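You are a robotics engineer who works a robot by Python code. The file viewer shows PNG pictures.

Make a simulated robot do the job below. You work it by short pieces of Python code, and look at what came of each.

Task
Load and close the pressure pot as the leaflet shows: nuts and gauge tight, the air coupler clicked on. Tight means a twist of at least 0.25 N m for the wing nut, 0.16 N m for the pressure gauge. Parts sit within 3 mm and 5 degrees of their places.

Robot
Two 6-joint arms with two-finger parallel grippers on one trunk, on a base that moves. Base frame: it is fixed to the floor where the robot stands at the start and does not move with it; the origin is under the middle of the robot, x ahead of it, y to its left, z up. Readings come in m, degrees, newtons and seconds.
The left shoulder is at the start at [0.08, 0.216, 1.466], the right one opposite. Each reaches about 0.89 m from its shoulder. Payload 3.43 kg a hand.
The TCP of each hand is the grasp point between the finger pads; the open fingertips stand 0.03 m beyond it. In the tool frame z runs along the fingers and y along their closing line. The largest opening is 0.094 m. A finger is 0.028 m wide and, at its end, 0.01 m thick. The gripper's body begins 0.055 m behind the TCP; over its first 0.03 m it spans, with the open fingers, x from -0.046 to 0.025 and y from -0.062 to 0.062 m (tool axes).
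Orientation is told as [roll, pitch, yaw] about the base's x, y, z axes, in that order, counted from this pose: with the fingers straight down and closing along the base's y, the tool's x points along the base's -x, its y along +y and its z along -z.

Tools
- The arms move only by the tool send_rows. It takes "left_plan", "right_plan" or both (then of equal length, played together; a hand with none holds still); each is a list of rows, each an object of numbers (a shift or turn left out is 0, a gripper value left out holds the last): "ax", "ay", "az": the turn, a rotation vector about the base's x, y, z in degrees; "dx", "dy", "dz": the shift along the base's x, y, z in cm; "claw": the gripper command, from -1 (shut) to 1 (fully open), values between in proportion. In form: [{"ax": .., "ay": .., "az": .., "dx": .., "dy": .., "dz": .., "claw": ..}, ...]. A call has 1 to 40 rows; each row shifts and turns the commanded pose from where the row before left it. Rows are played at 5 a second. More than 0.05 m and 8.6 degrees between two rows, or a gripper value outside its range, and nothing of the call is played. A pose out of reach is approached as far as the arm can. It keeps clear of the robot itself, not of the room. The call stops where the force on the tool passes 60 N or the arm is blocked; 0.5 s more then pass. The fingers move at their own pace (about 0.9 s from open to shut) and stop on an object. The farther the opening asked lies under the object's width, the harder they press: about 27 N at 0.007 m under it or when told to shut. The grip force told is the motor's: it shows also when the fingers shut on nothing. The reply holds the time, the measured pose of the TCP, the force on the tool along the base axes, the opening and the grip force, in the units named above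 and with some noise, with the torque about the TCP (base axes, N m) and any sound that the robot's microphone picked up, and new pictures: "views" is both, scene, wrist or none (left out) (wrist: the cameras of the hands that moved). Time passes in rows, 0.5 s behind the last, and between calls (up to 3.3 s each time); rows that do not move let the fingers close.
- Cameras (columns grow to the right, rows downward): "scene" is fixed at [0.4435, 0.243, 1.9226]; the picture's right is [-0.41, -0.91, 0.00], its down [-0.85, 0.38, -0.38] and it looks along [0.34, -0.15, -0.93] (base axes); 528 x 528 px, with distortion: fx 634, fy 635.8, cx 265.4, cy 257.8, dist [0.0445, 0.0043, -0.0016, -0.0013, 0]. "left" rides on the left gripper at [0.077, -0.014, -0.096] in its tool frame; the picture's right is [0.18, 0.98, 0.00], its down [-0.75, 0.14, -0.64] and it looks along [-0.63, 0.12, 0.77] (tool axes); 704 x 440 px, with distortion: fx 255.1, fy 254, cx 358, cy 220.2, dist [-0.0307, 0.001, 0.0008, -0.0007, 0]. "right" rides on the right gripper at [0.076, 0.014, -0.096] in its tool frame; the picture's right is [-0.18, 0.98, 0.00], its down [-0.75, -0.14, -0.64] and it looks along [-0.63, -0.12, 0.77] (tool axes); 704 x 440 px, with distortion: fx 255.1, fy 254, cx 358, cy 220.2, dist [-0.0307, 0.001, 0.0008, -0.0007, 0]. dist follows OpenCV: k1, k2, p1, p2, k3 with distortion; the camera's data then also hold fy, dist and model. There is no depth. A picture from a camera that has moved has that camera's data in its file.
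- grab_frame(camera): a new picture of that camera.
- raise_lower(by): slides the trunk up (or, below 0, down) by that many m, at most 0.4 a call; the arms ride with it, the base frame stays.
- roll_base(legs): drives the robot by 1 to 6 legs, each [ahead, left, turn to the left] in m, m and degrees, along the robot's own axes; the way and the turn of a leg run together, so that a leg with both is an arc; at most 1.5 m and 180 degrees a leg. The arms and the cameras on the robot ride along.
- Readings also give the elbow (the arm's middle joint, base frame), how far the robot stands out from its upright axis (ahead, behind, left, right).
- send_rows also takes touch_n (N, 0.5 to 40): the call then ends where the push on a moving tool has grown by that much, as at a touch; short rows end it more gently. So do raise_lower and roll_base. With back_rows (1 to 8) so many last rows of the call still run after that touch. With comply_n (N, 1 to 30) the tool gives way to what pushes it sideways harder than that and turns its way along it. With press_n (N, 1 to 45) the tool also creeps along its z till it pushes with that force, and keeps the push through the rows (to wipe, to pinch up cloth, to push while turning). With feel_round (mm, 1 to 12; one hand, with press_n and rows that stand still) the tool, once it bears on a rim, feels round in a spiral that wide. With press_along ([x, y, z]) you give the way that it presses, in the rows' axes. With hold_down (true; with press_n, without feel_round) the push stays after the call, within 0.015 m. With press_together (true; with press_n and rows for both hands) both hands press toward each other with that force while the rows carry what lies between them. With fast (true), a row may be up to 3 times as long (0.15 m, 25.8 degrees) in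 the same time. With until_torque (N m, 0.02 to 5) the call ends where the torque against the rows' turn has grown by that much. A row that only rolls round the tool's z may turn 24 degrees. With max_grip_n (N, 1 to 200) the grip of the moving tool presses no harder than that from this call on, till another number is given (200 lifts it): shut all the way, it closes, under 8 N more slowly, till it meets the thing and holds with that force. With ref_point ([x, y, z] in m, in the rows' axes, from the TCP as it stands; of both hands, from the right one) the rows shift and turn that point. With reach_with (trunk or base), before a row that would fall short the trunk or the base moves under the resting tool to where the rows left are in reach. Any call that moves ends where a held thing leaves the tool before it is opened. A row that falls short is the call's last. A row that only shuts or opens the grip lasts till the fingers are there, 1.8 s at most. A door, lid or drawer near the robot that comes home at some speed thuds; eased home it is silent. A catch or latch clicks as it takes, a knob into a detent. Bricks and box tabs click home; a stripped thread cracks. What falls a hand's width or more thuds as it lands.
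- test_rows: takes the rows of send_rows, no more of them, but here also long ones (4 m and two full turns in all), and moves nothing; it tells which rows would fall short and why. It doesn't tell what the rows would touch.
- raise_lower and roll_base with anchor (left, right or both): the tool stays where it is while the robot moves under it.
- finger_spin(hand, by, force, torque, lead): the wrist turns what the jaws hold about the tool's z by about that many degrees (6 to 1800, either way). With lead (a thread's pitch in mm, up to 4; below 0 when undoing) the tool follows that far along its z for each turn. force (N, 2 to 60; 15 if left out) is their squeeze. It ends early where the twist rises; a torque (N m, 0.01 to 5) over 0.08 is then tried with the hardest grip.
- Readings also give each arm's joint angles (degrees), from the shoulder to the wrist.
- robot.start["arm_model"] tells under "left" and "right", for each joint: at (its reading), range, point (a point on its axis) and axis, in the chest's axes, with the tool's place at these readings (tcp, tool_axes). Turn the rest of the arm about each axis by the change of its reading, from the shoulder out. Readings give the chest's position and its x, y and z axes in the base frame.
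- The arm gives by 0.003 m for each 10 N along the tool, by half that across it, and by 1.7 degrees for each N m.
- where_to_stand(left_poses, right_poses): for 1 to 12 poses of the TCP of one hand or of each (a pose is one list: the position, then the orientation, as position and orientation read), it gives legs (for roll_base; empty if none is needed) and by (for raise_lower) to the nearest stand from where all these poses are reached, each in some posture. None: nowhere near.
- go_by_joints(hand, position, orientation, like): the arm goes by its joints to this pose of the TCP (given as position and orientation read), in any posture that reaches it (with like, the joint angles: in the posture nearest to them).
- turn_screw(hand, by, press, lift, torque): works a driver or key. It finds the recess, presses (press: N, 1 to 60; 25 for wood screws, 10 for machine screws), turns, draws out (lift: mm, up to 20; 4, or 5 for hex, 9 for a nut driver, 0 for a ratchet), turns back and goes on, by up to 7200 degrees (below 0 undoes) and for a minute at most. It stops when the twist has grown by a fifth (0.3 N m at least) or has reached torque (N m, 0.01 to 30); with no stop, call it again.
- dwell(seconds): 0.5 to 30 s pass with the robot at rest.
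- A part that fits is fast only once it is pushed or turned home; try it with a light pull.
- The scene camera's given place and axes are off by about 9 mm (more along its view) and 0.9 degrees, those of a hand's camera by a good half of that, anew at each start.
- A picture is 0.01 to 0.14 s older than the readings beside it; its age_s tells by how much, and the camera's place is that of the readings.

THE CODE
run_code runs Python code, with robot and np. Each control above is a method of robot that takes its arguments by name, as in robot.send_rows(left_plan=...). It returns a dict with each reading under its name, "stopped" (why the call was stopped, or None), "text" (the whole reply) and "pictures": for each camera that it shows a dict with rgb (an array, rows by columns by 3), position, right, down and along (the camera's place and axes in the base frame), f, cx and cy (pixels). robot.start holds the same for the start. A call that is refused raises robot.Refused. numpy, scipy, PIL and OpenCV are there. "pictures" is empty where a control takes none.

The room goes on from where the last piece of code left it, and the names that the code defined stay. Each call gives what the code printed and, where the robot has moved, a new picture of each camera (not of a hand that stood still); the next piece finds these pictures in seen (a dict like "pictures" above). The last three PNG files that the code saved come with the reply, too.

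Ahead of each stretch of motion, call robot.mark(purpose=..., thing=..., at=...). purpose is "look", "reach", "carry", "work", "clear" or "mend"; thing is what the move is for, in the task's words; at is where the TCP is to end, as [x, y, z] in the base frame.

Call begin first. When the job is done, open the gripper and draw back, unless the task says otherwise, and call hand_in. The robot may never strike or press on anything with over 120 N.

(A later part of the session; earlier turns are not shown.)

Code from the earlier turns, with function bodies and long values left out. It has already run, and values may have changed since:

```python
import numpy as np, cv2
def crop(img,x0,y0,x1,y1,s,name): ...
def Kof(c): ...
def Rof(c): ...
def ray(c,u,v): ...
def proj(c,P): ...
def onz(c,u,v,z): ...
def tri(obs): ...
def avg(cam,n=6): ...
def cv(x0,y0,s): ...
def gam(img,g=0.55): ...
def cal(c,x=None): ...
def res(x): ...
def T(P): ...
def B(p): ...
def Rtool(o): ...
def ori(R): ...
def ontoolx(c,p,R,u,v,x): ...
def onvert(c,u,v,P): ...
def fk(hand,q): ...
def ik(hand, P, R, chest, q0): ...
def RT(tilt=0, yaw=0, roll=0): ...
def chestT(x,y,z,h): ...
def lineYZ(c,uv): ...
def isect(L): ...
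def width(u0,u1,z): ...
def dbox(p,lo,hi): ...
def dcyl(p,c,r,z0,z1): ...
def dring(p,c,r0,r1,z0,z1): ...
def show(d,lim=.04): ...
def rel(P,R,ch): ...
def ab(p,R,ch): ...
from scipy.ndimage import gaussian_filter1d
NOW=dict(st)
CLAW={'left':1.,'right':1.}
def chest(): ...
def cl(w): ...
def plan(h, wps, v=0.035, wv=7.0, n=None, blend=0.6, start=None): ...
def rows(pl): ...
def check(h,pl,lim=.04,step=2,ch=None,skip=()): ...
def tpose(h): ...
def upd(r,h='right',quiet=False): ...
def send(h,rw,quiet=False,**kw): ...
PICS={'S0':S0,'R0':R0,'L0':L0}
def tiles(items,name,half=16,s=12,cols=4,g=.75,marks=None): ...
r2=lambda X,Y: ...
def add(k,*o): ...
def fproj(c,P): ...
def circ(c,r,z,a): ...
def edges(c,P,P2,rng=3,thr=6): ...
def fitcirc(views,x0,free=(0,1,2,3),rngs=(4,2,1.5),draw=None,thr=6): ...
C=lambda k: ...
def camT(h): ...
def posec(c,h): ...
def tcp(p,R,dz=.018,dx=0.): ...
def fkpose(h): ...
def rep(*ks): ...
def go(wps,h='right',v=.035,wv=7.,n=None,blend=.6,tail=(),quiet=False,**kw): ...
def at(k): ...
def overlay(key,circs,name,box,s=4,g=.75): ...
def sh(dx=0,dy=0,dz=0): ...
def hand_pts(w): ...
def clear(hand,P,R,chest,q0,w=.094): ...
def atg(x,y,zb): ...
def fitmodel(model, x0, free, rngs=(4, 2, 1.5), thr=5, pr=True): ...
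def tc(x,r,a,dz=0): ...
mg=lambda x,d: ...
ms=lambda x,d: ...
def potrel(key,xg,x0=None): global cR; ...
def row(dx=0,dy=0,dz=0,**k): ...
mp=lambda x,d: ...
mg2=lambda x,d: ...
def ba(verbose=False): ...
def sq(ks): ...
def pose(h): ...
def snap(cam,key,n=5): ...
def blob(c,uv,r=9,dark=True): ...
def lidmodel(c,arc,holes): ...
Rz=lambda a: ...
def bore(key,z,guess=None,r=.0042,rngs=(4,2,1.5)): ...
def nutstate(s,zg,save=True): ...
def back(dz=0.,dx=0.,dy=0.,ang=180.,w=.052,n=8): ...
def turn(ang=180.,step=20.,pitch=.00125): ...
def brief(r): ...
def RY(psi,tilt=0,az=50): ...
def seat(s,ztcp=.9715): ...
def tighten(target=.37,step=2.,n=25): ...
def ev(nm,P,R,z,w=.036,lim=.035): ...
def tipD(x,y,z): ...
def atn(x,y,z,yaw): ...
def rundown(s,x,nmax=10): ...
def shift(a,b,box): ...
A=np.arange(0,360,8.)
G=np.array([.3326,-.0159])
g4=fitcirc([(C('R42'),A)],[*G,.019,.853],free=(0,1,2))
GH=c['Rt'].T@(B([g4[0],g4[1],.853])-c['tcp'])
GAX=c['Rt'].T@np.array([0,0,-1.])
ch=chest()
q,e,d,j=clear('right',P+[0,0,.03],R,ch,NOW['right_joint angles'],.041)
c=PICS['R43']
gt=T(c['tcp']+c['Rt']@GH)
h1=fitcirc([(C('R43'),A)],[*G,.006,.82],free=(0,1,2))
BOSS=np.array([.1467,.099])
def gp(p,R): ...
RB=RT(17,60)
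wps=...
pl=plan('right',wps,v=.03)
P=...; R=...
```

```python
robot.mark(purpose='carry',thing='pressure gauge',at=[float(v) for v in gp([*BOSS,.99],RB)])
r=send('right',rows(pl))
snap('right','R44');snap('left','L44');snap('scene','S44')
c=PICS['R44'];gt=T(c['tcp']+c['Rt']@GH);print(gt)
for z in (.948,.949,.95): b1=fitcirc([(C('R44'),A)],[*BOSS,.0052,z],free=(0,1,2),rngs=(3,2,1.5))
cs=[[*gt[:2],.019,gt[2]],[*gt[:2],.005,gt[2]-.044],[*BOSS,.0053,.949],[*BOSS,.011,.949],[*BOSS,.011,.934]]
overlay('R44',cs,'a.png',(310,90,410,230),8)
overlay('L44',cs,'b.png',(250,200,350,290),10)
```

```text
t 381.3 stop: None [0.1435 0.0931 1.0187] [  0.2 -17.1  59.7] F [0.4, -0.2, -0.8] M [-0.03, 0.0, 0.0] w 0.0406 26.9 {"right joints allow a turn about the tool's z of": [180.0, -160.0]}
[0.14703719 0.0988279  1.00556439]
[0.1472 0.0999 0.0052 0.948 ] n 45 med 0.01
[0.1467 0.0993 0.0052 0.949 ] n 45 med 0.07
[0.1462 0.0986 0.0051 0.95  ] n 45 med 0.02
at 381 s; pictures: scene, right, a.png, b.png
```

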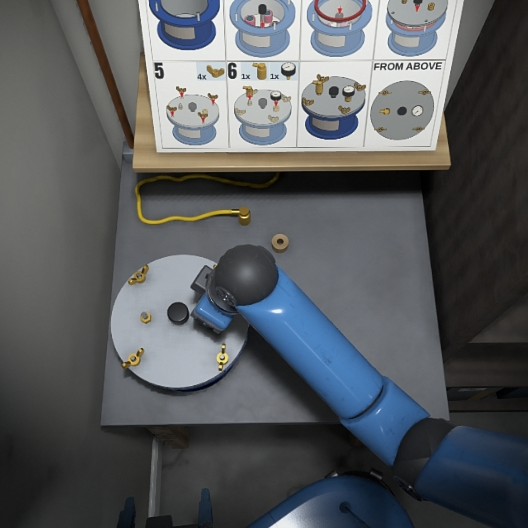

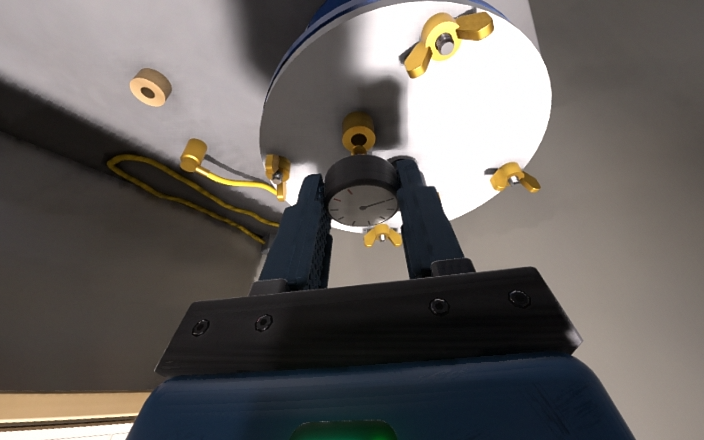

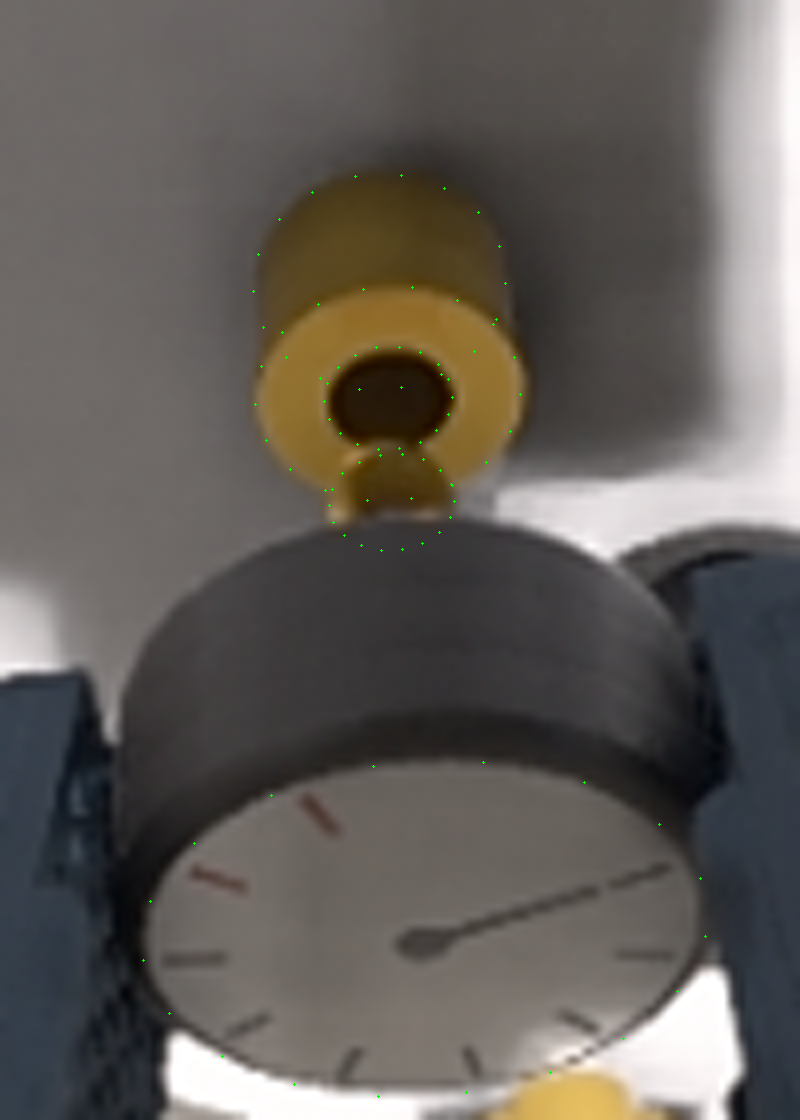

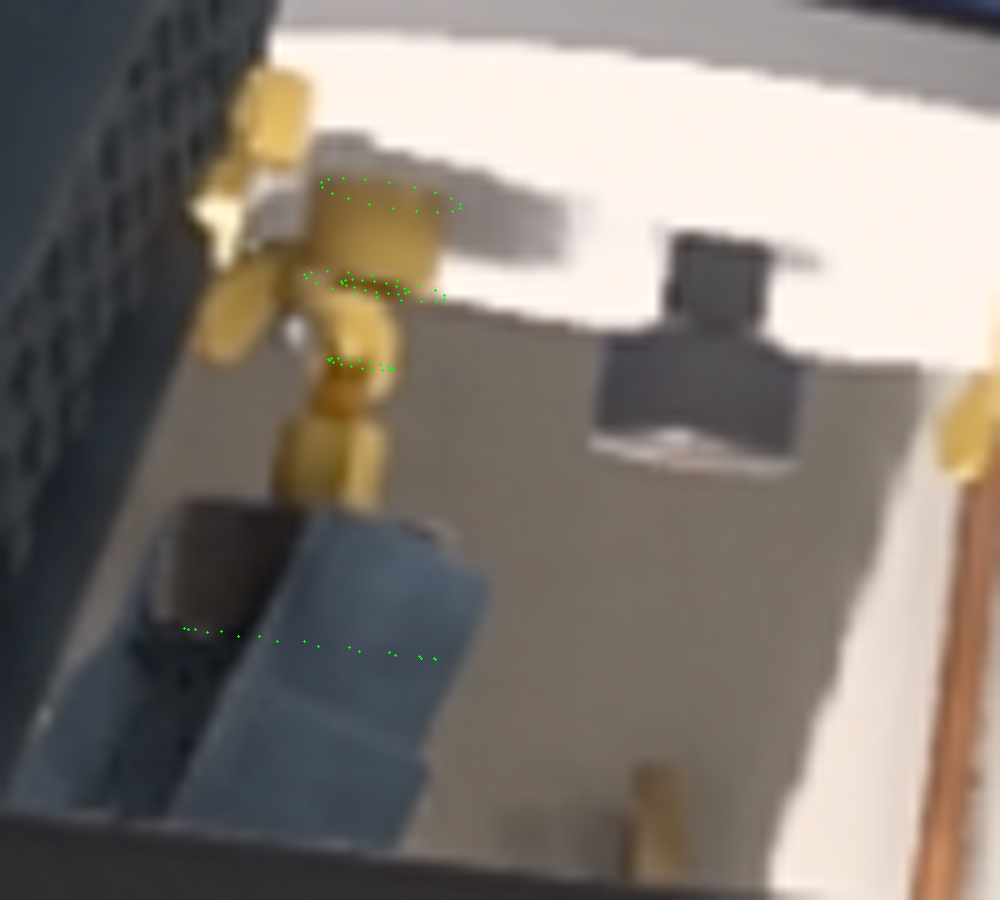

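```python
BOSS=np.array([.1467,.0993])
def gtop():
    P,R=pose('right');return T(P+R@GH).round(4)
d=BOSS-gt[:2]
r=send('right',[row(d[0]/2,d[1]/2,-.003)]*2+[row(dz=-.0012)]*11,touch_n=2.5)
print(gtop())
snap('right','R45');snap('left','L45')
crop(gam(PICS['R45']['rgb'],.7),310,90,410,230,8,'a.png');crop(gam(PICS['L45']['rgb'],.75),250,200,350,290,10,'b.png')
```

```text
t 384.4 stop: stopped in row 13 (right hand): the force on the tool changed by as much as was asked; the commanded pose now lies on the row's line, as far along as the tool got [0.1435 0.0937 1.0011] [  0.2 -17.1  59.8] F [0.6, -0.6, -1.6] M [0.01, -0.03, 0.01] w 0.0406 26.5 {"right joints allow a turn about the tool's z of": [180.0, -160.0], 'stopped in row 13 (right hand)': "the force on the tool changed by as much as was asked; the commanded pose now lies on the row's line, as far along as the tool got"}
[0.147  0.0995 0.988 ]
at 384 s; pictures: scene, right, a.png, b.png
```

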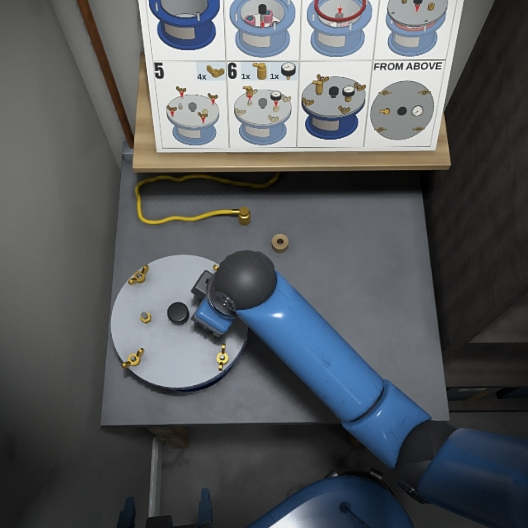

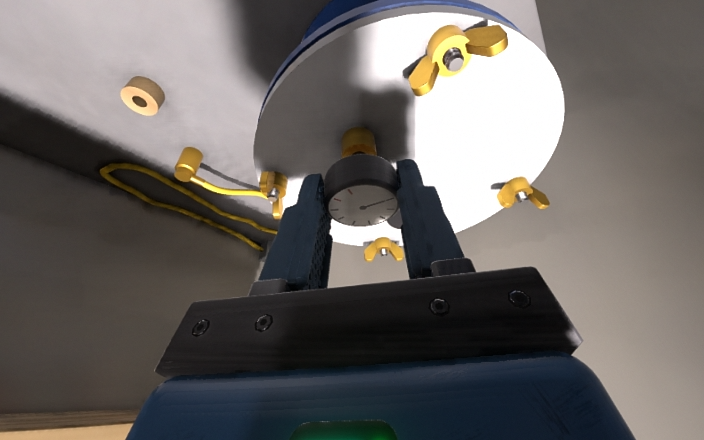

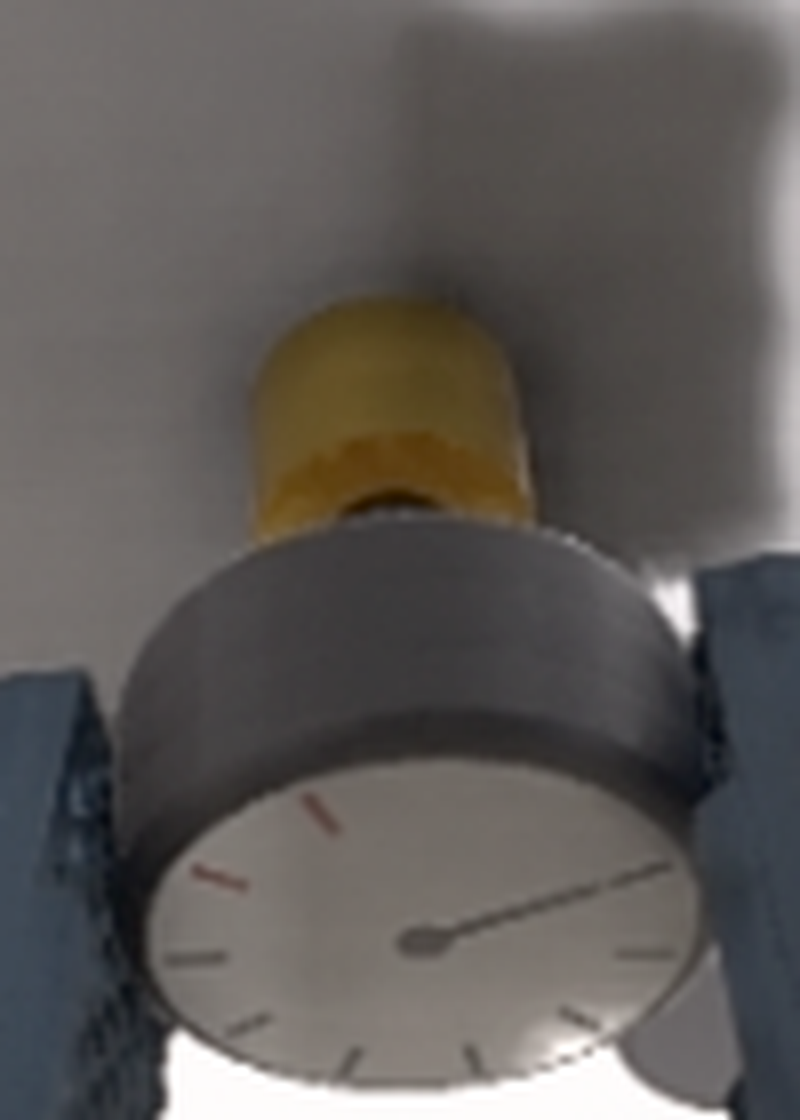

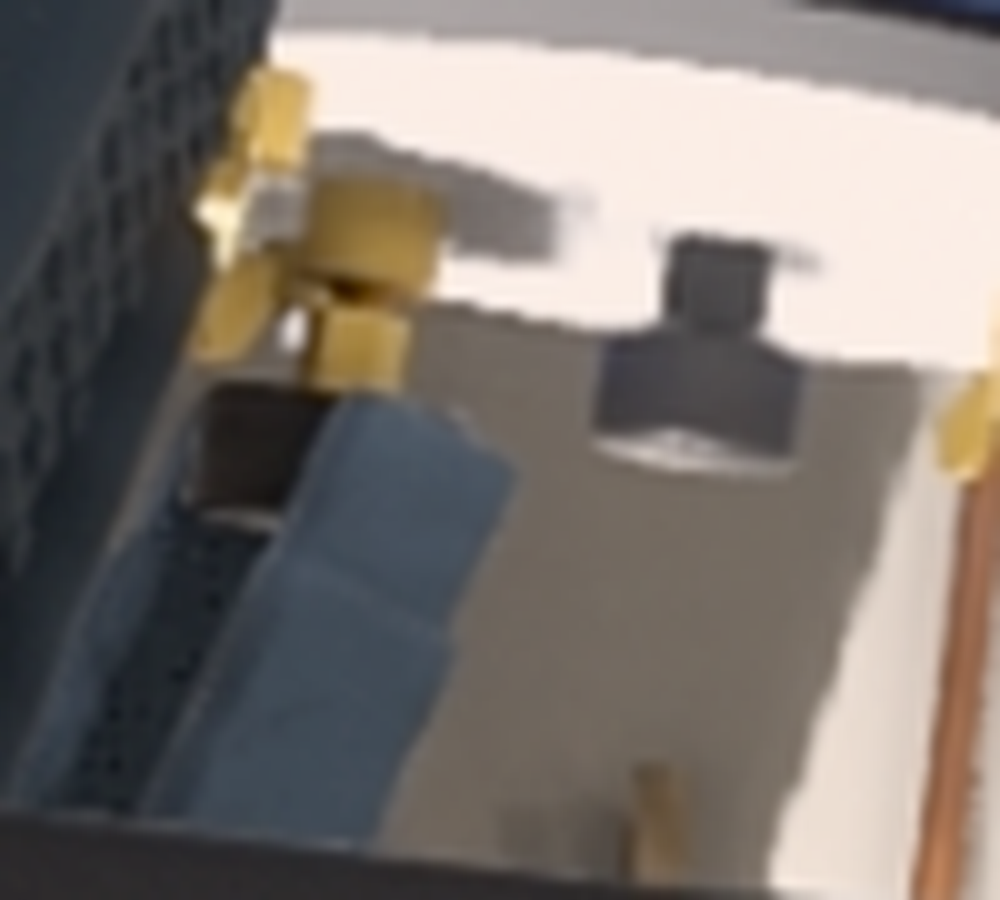

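```python
P,R=pose('right');rp=R@GH
robot.mark(purpose='work',thing='pressure gauge',at=[float(v) for v in B([*BOSS,1.002])])
r=send('right',[dict(az=-4)]+[dict(az=-8)]*13+[dict(az=-4)],press_n=3,press_along=[0,0,-1],ref_point=[float(v) for v in rp],until_torque=.18)
print(gtop())
snap('right','R46');snap('left','L46')
crop(gam(PICS['R46']['rgb'],.7),290,90,430,240,6,'a.png');crop(gam(PICS['L46']['rgb'],.75),250,200,350,290,10,'b.png')
```

```text
t 387.8 stop: None [0.1419 0.104  1.0018] [  0.  -17.6 -51.9] F [0.4, -4.4, 2.9] M [-0.07, -0.04, 0.01] w 0.0406 26.9 {"right joints allow a turn about the tool's z of": [60.0, -270.0]}
[0.1459 0.0985 0.9888]
at 388 s; pictures: scene, right, a.png, b.png
```

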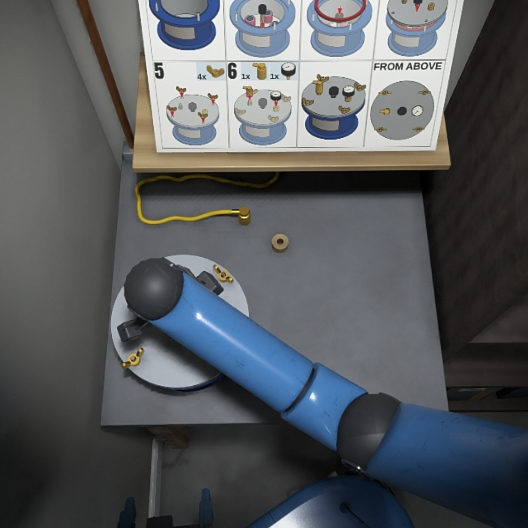

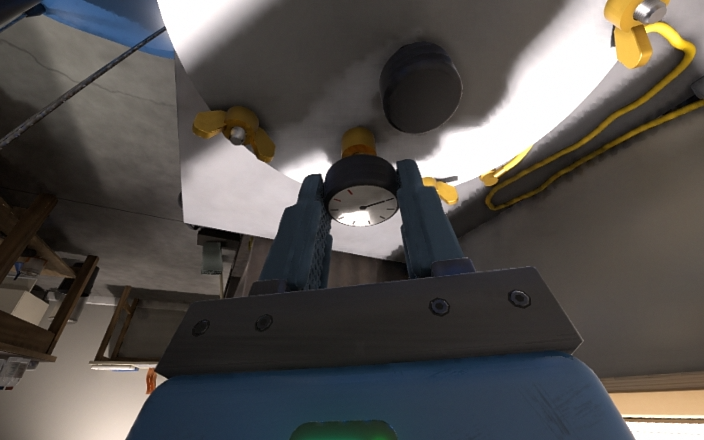

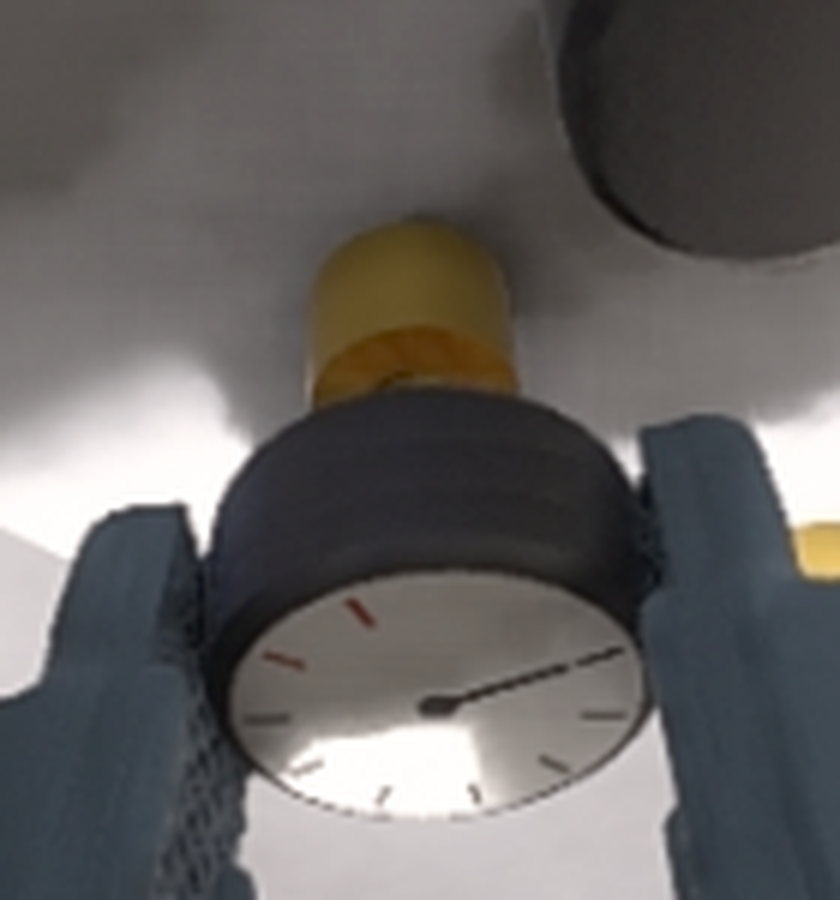

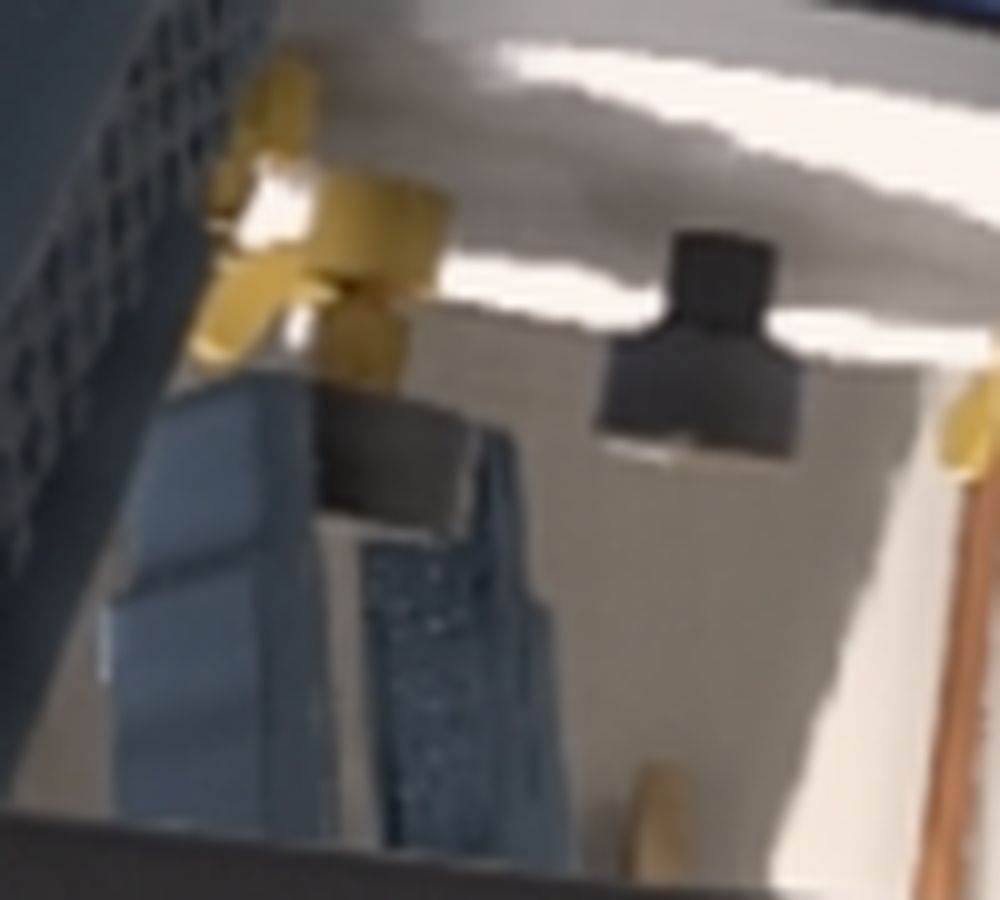

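```python
CLAW['right']=cl(.056)
PV=B([.1466,.0992,1.0055])
pl=plan('right',[(PV,RY(-30),None)],n=5)
rw=[dict(claw=cl(.056))]+rows(pl)+[dict(az=22.)]*10
print([round(np.linalg.norm([x.get(k,0) for k in('ax','ay','az')]),1) for x in rw])
check('right',pl,step=1,skip=('gauge',))
print(robot.test_rows(right_plan=rw+[dict(az=-22.)]*13)['text'])
for psi in range(-100,201,30): ev(psi,PV,RY(psi),1.461,.056)
```

```text
[np.float64(0.0), np.float64(2.3), np.float64(7.0), np.float64(9.3), np.float64(7.0), np.float64(2.3), np.float64(22.0), np.float64(22.0), np.float64(22.0), np.float64(22.0), np.float64(22.0), np.float64(22.0), np.float64(22.0), np.float64(22.0), np.float64(22.0), np.float64(22.0)]
0 [0.142 0.104 1.002] [ -25   24    0   82  -18 -111  104] 0.0 {'studs': 0.037, 'lid': 0.013, 'nuts': 0.019}
1 [0.142 0.104 1.002] [ -25   23    0   83  -16 -110  102] 0.0 {'studs': 0.037, 'lid': 0.012, 'nuts': 0.019}
2 [0.143 0.102 1.003] [ -23   22    0   85  -12 -110   96] 0.0 {'studs': 0.039, 'lid': 0.009, 'nuts': 0.021}
3 [0.145 0.101 1.004] [ -20   22    0   87   -6 -109   88] 0.0 {'lid': 0.007, 'nuts': 0.025}
4 [0.146 0.1   1.005] [ -18   21    0   88   -2 -109   82] 0.0 {'lid': 0.007, 'nuts': 0.027}
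5 [0.147 0.099 1.006] [ -18   21    0   88    0 -109   80] 0.0 {'lid': 0.007, 'nuts': 0.028}
every row is in reach
-100 1.461 [ -18   21    0   88    0 -110  150] 0.0 {'lid': 0.03, 'nuts': 0.023} [-0.05 -0.14  1.14] [0.147 0.099 1.211]
-70 1.461 [ -18   21    0   88    0 -110  120] 0.0 {'lid': 0.024, 'nuts': 0.023} [-0.05 -0.14  1.14] [0.147 0.099 1.211]
-40 1.461 [ -18   21    0   88    0 -110   90] 0.0 {'lid': 0.01, 'nuts': 0.025} [-0.05 -0.14  1.14] [0.147 0.099 1.211]
-10 1.461 [ -18   21    0   88    0 -110   60] 0.0 {'lid': 0.006} [-0.05 -0.14  1.14] [0.147 0.099 1.211]
20 1.461 [ -18   21    0   88    0 -110   30] 0.0 {'lid': 0.006, 'nuts': 0.032} [-0.05 -0.14  1.14] [0.147 0.099 1.211]
50 1.461 [ -18   21    0   88    0 -110    0] 0.0 {'lid': 0.014, 'nuts': 0.023} [-0.05 -0.14  1.14] [0.147 0.099 1.211]
80 1.461 [ -18   21    0   88    0 -110  -30] 0.0 {'lid': 0.03, 'nuts': 0.023} [-0.05 -0.14  1.14] [0.147 0.099 1.211]
110 1.461 [ -18   21    0   88    0 -110  -60] 0.0 {'lid': 0.024, 'nuts': 0.023} [-0.05 -0.14  1.14] [0.147 0.099 1.211]
140 1.461 [ -18   21    0   88    0 -110  -90] 0.0 {'lid': 0.01, 'nuts': 0.025} [-0.05 -0.14  1.14] [0.147 0.099 1.211]
170 1.461 [ -18   21    0   88    0 -110 -120] 0.0 {'lid': 0.006} [-0.05 -0.14  1.14] [0.146 0.099 1.211]
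200 1.461 [ -18   21    0   88    0 -110 -150] 0.0 {'lid': 0.006, 'nuts': 0.032} [-0.05 -0.14  1.14] [0.147 0.099 1.211]
at 388 s; pictures: scene
```

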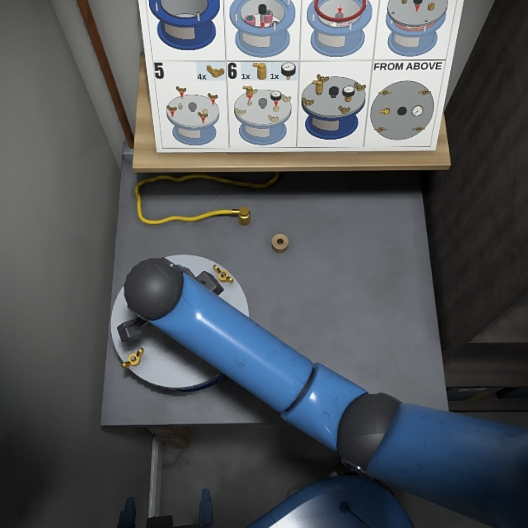

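```python
pl=plan('right',[(PV+[0,0,.0005],RY(-30),None)],n=6)
rw=[dict(claw=cl(.056))]+rows(pl)+[dict(az=22.)]*10
robot.mark(purpose='work',thing='pressure gauge',at=[float(v) for v in PV])
r=send('right',rw)
snap('right','R47');snap('left','L47')
g=fitcirc([(C('R47'),A)],[*BOSS,.0189,.988],free=(0,1,3),rngs=(5,3,1.5))
g=fitcirc([(C('R47'),A)],[*BOSS,.0189,.988],free=(0,1,2),rngs=(5,3,1.5))
overlay('R47',[g,[*BOSS,.011,.934]],'a.png',(280,90,440,250),6);crop(gam(PICS['L47']['rgb'],.75),250,200,350,290,10,'b.png')
```

```text
t 392.7 stop: None [0.148  0.0999 1.0034] [  -0.1    0.4 -170. ] F [0.5, 1.0, -0.3] M [-0.02, 0.02, -0.01] w 0.0565 0.0 {"right joints allow a turn about the tool's z of": [310.0, -30.0]}
[0.1466 0.0991 0.0189 0.9878] n 41 med 0.19
[0.1467 0.0991 0.0189 0.988 ] n 41 med 0.19
at 393 s; pictures: scene, right, a.png, b.png
```

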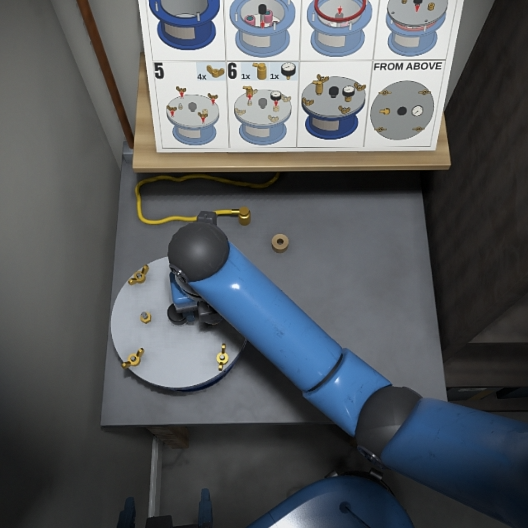

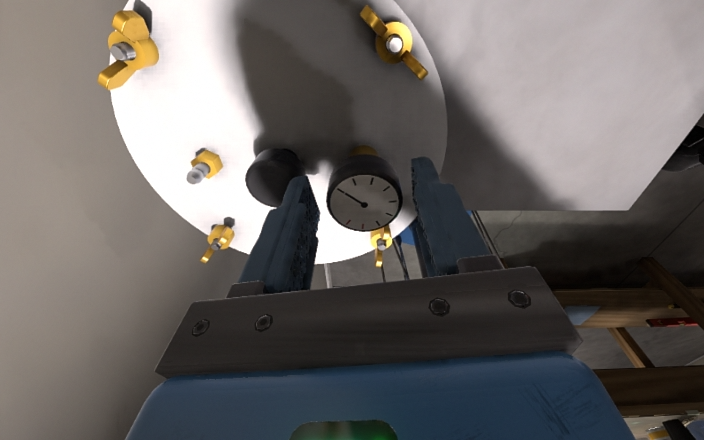

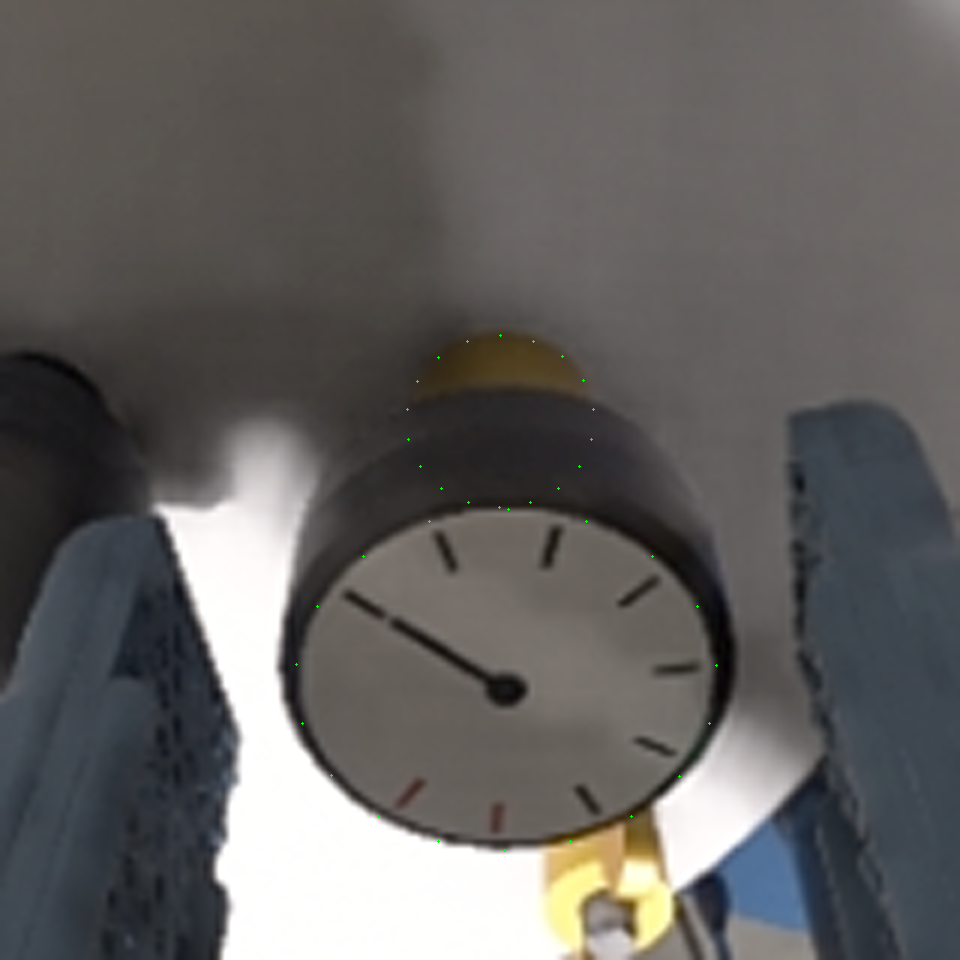

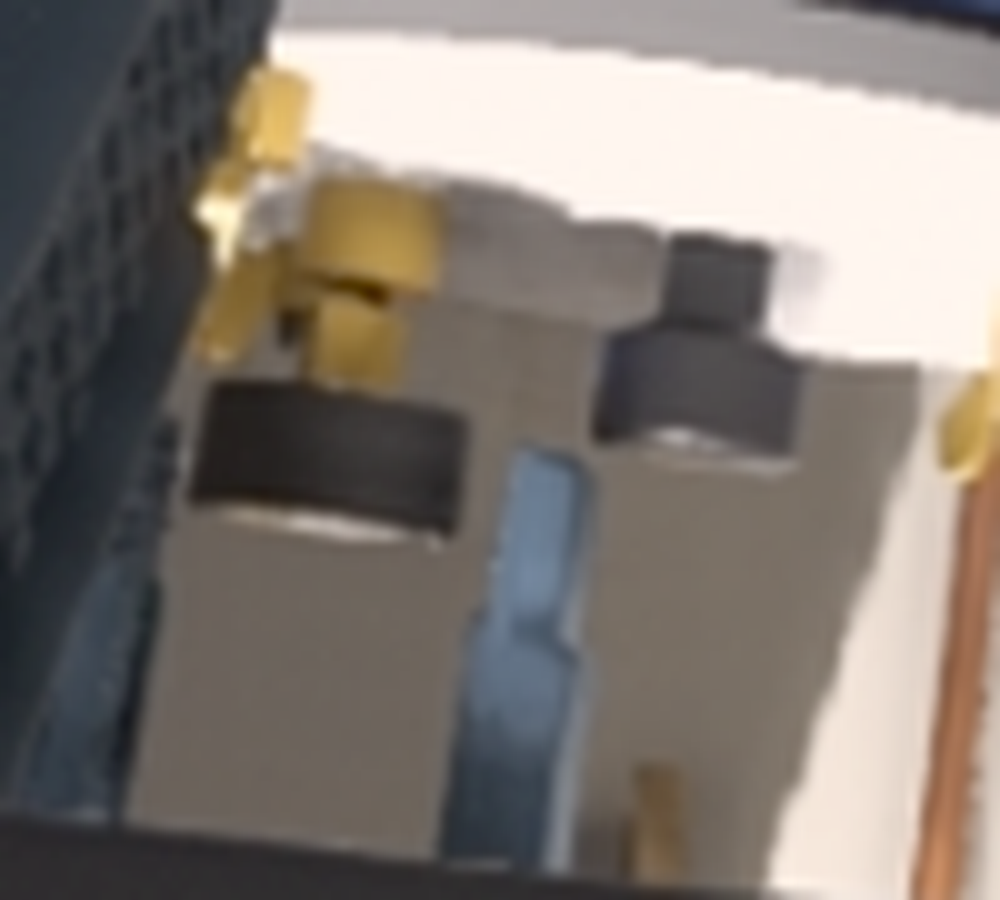

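```python
def needle(key):
    c=C(key);g=fitcirc([(c,A)],[*BOSS,.0189,.987],free=(0,1,3),rngs=(5,3,1.5))
    im=c['rgb'].astype(float).mean(2);a=np.arange(0,360,1.);from scipy.ndimage import map_coordinates
    v=sum(map_coordinates(im,fproj(c,circ(g,rr,g[3],a)).T[::-1],order=1) for rr in np.linspace(.004,.011,8))
    return a[np.argmin(v-gaussian_filter1d(v,15,mode='wrap'))]
print(needle('R47'))
r=send('right',[row(-.0012,-.0007,-.0005,claw=cl(.048)),dict(claw=cl(.0365))])
r=send('right',turn(280,20,.001),until_torque=.12)
snap('right','R48');snap('left','L48');print(needle('R48'))
crop(gam(PICS['R48']['rgb'],.7),280,90,440,250,5,'a.png');crop(gam(PICS['L48']['rgb'],.75),250,200,350,290,10,'b.png')
```

```text
[0.1466 0.0991 0.0189 0.9879] n 40 med 0.21
50.0
t 393.9 stop: None [0.1469 0.0985 1.0037] [  -0.1    0.5 -170.3] F [0.9, -0.9, 0.8] M [-0.03, -0.07, 0.04] w 0.0403 16.0 {"right joints allow a turn about the tool's z of": [310.0, -30.0]}
t 397.1 stop: None [0.1462 0.0991 1.0025] [ -0.1   0.4 -90.3] F [1.7, -1.1, 1.9] M [0.0, 0.0, 0.02] w 0.0403 15.5 {"right joints allow a turn about the tool's z of": [30.0, -310.0]}
[0.1463 0.0988 0.0189 0.9872] n 42 med 0.27
132.0
at 397 s; pictures: scene, right, a.png, b.png
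```

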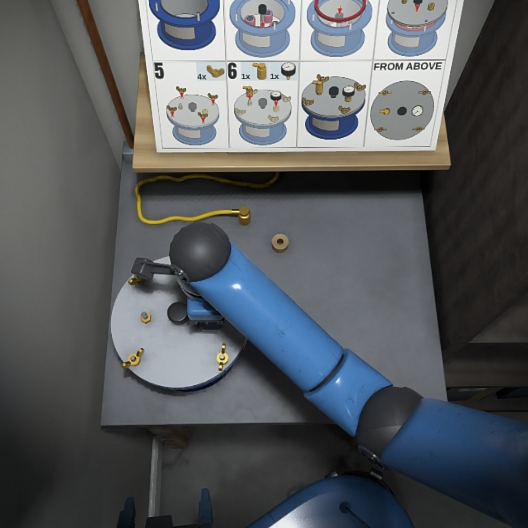

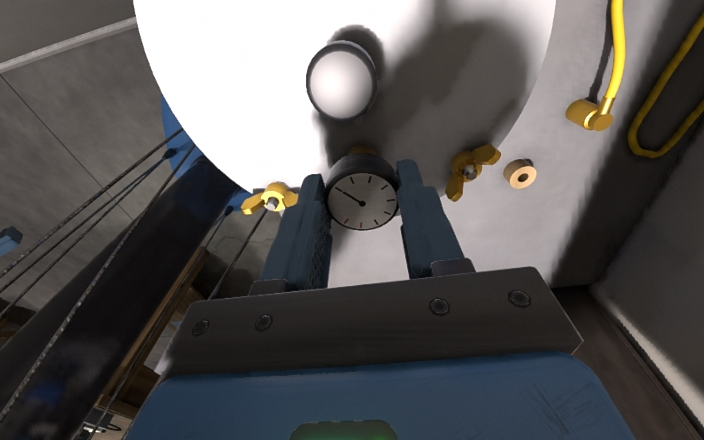

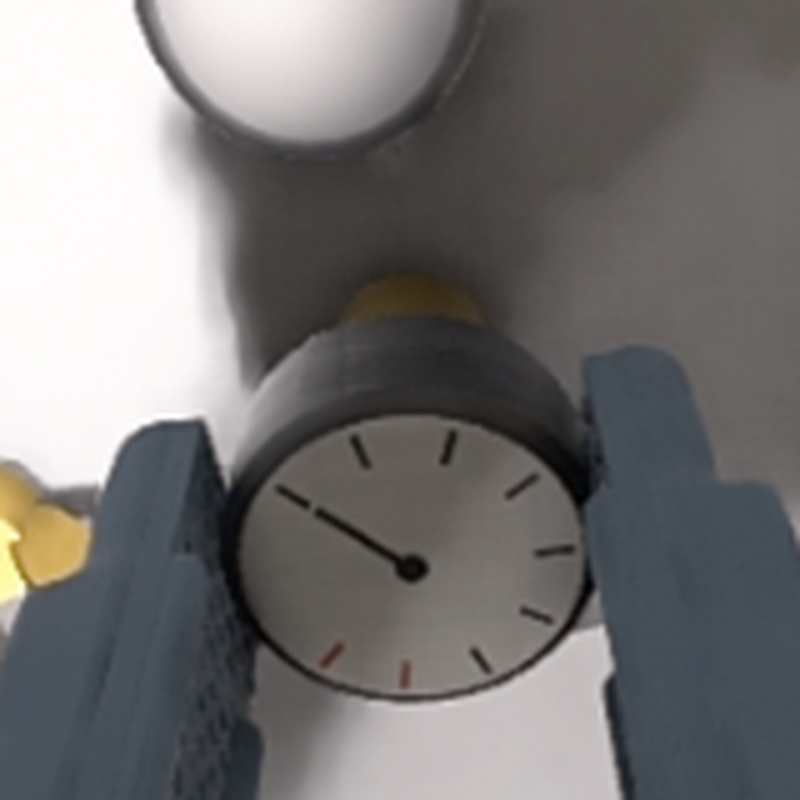

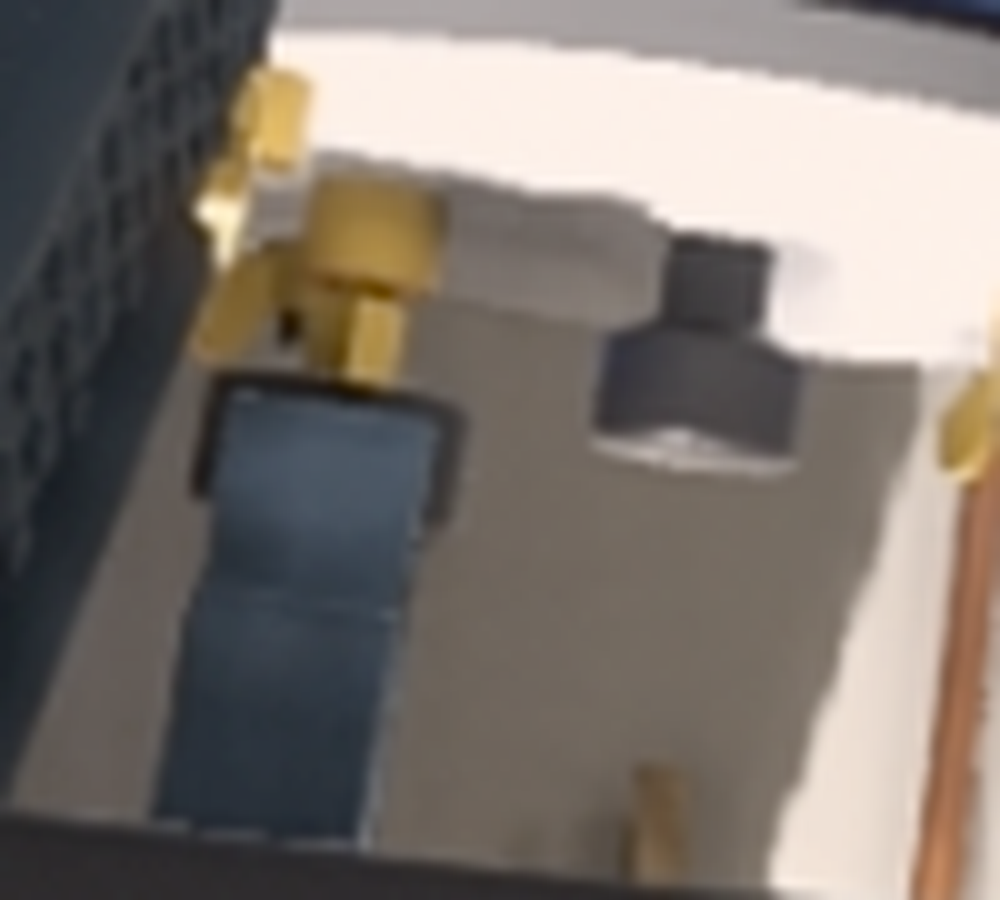

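```python
def gback(ang=280,n=12,dz=.0008): return [dict(claw=cl(.05))]+[row(dz=dz/n,az=ang/n)]*n+[dict(claw=cl(.0365))]
r=send('right',gback())
r=send('right',turn(280,20,.001),until_torque=.12)
snap('right','R49');snap('left','L49');print(needle('R49'))
crop(gam(PICS['R49']['rgb'],.7),280,90,440,250,5,'a.png');crop(gam(PICS['L49']['rgb'],.75),250,200,350,290,10,'b.png')
```

```text
t 401.3 stop: None [0.1456 0.0989 1.0027] [  -0.     0.5 -170.1] F [-0.6, 0.3, 0.1] M [-0.14, 0.09, -0.04] w 0.0405 13.7 {"right joints allow a turn about the tool's z of": [310.0, -30.0]}
t 404.5 stop: None [0.1459 0.0978 1.001 ] [ -0.1   0.5 -90. ] F [-0.1, -0.4, 0.2] M [0.01, 0.05, 0.06] w 0.0405 13.2 {"right joints allow a turn about the tool's z of": [30.0, -310.0]}
[0.1459 0.098  0.0189 0.9853] n 43 med 0.26
209.0
at 405 s; pictures: scene, a.png, b.png
```

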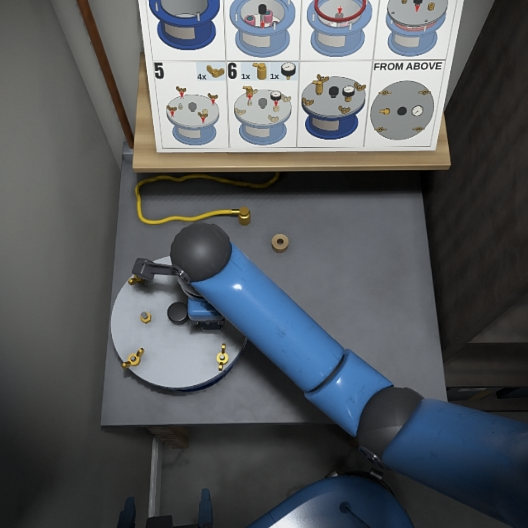

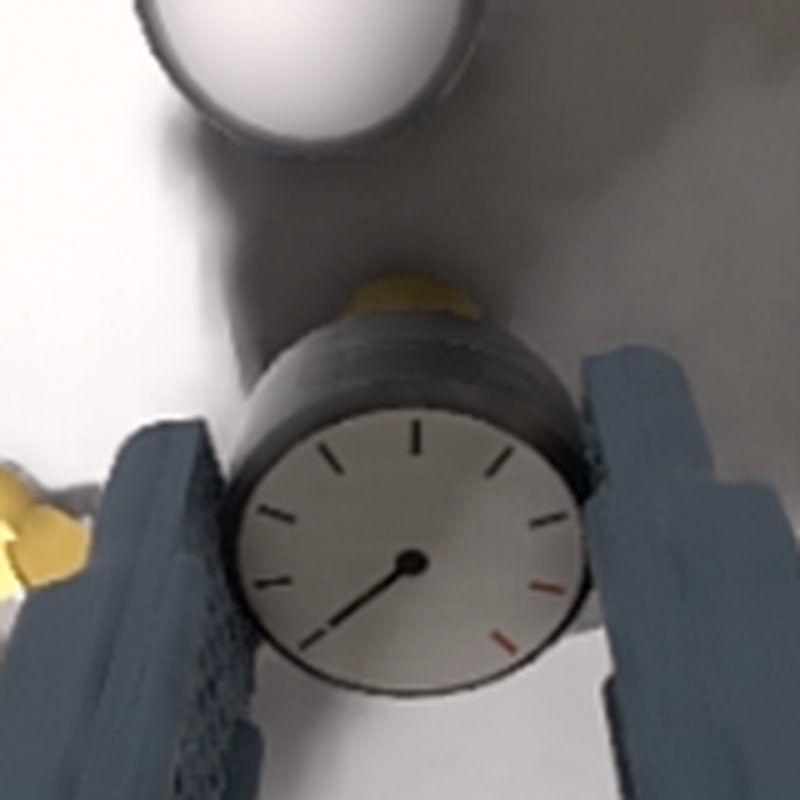

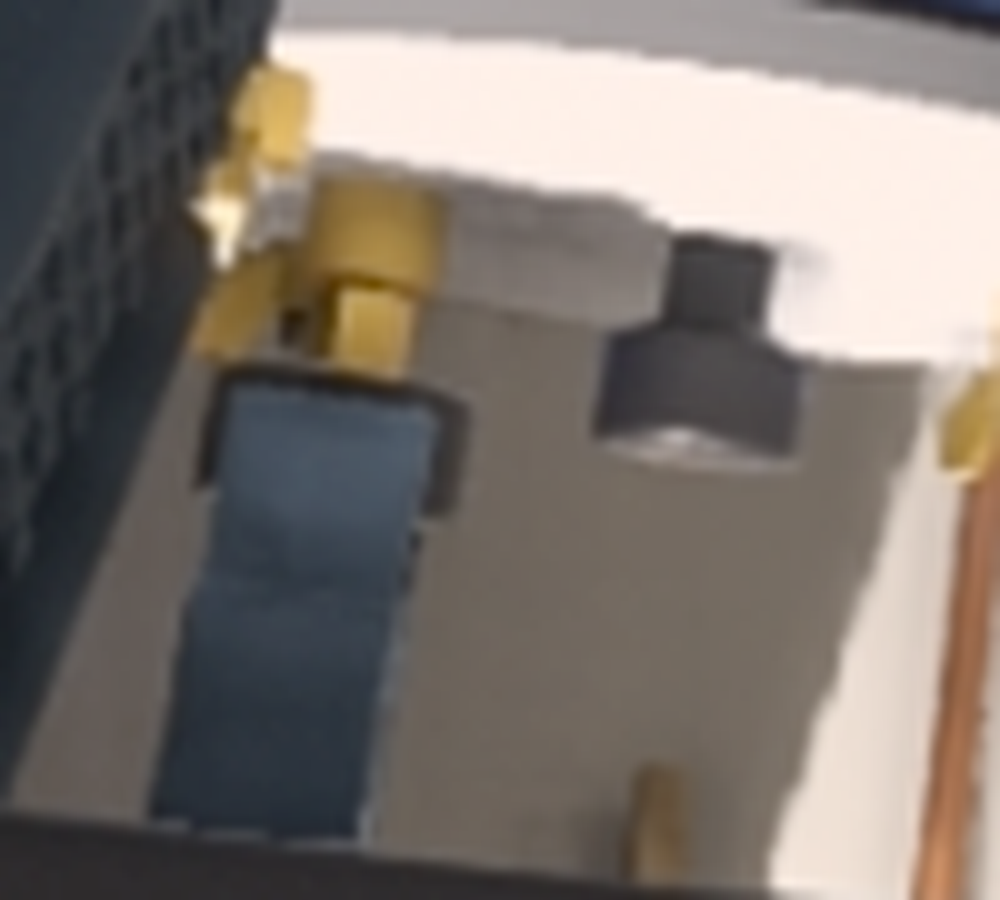

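```python
r=send('right',gback(dz=.0013))
r=send('right',turn(280,14,.001),until_torque=.12)
snap('right','R50');snap('left','L50');print(needle('R50'))
crop(gam(PICS['R50']['rgb'],.7),280,90,440,250,5,'a.png');crop(gam(PICS['L50']['rgb'],.75),250,200,350,290,10,'b.png')
```

```text
t 408.9 stop: None [0.1461 0.0987 1.0029] [  -0.     0.5 -170.2] F [-0.8, -0.1, 0.4] M [0.04, -0.01, 0.01] w 0.0406 15.3 {"right joints allow a turn about the tool's z of": [310.0, -30.0]}
t 413.5 stop: None [0.1466 0.0989 1.0011] [ -0.2   0.3 -90.1] F [-1.6, -0.3, -0.7] M [0.01, 0.01, -0.01] w 0.0405 15.4 {"right joints allow a turn about the tool's z of": [30.0, -310.0]}
[0.1466 0.0988 0.0189 0.9845] n 41 med 0.26
294.0
at 413 s; pictures: scene, a.png, b.png
```

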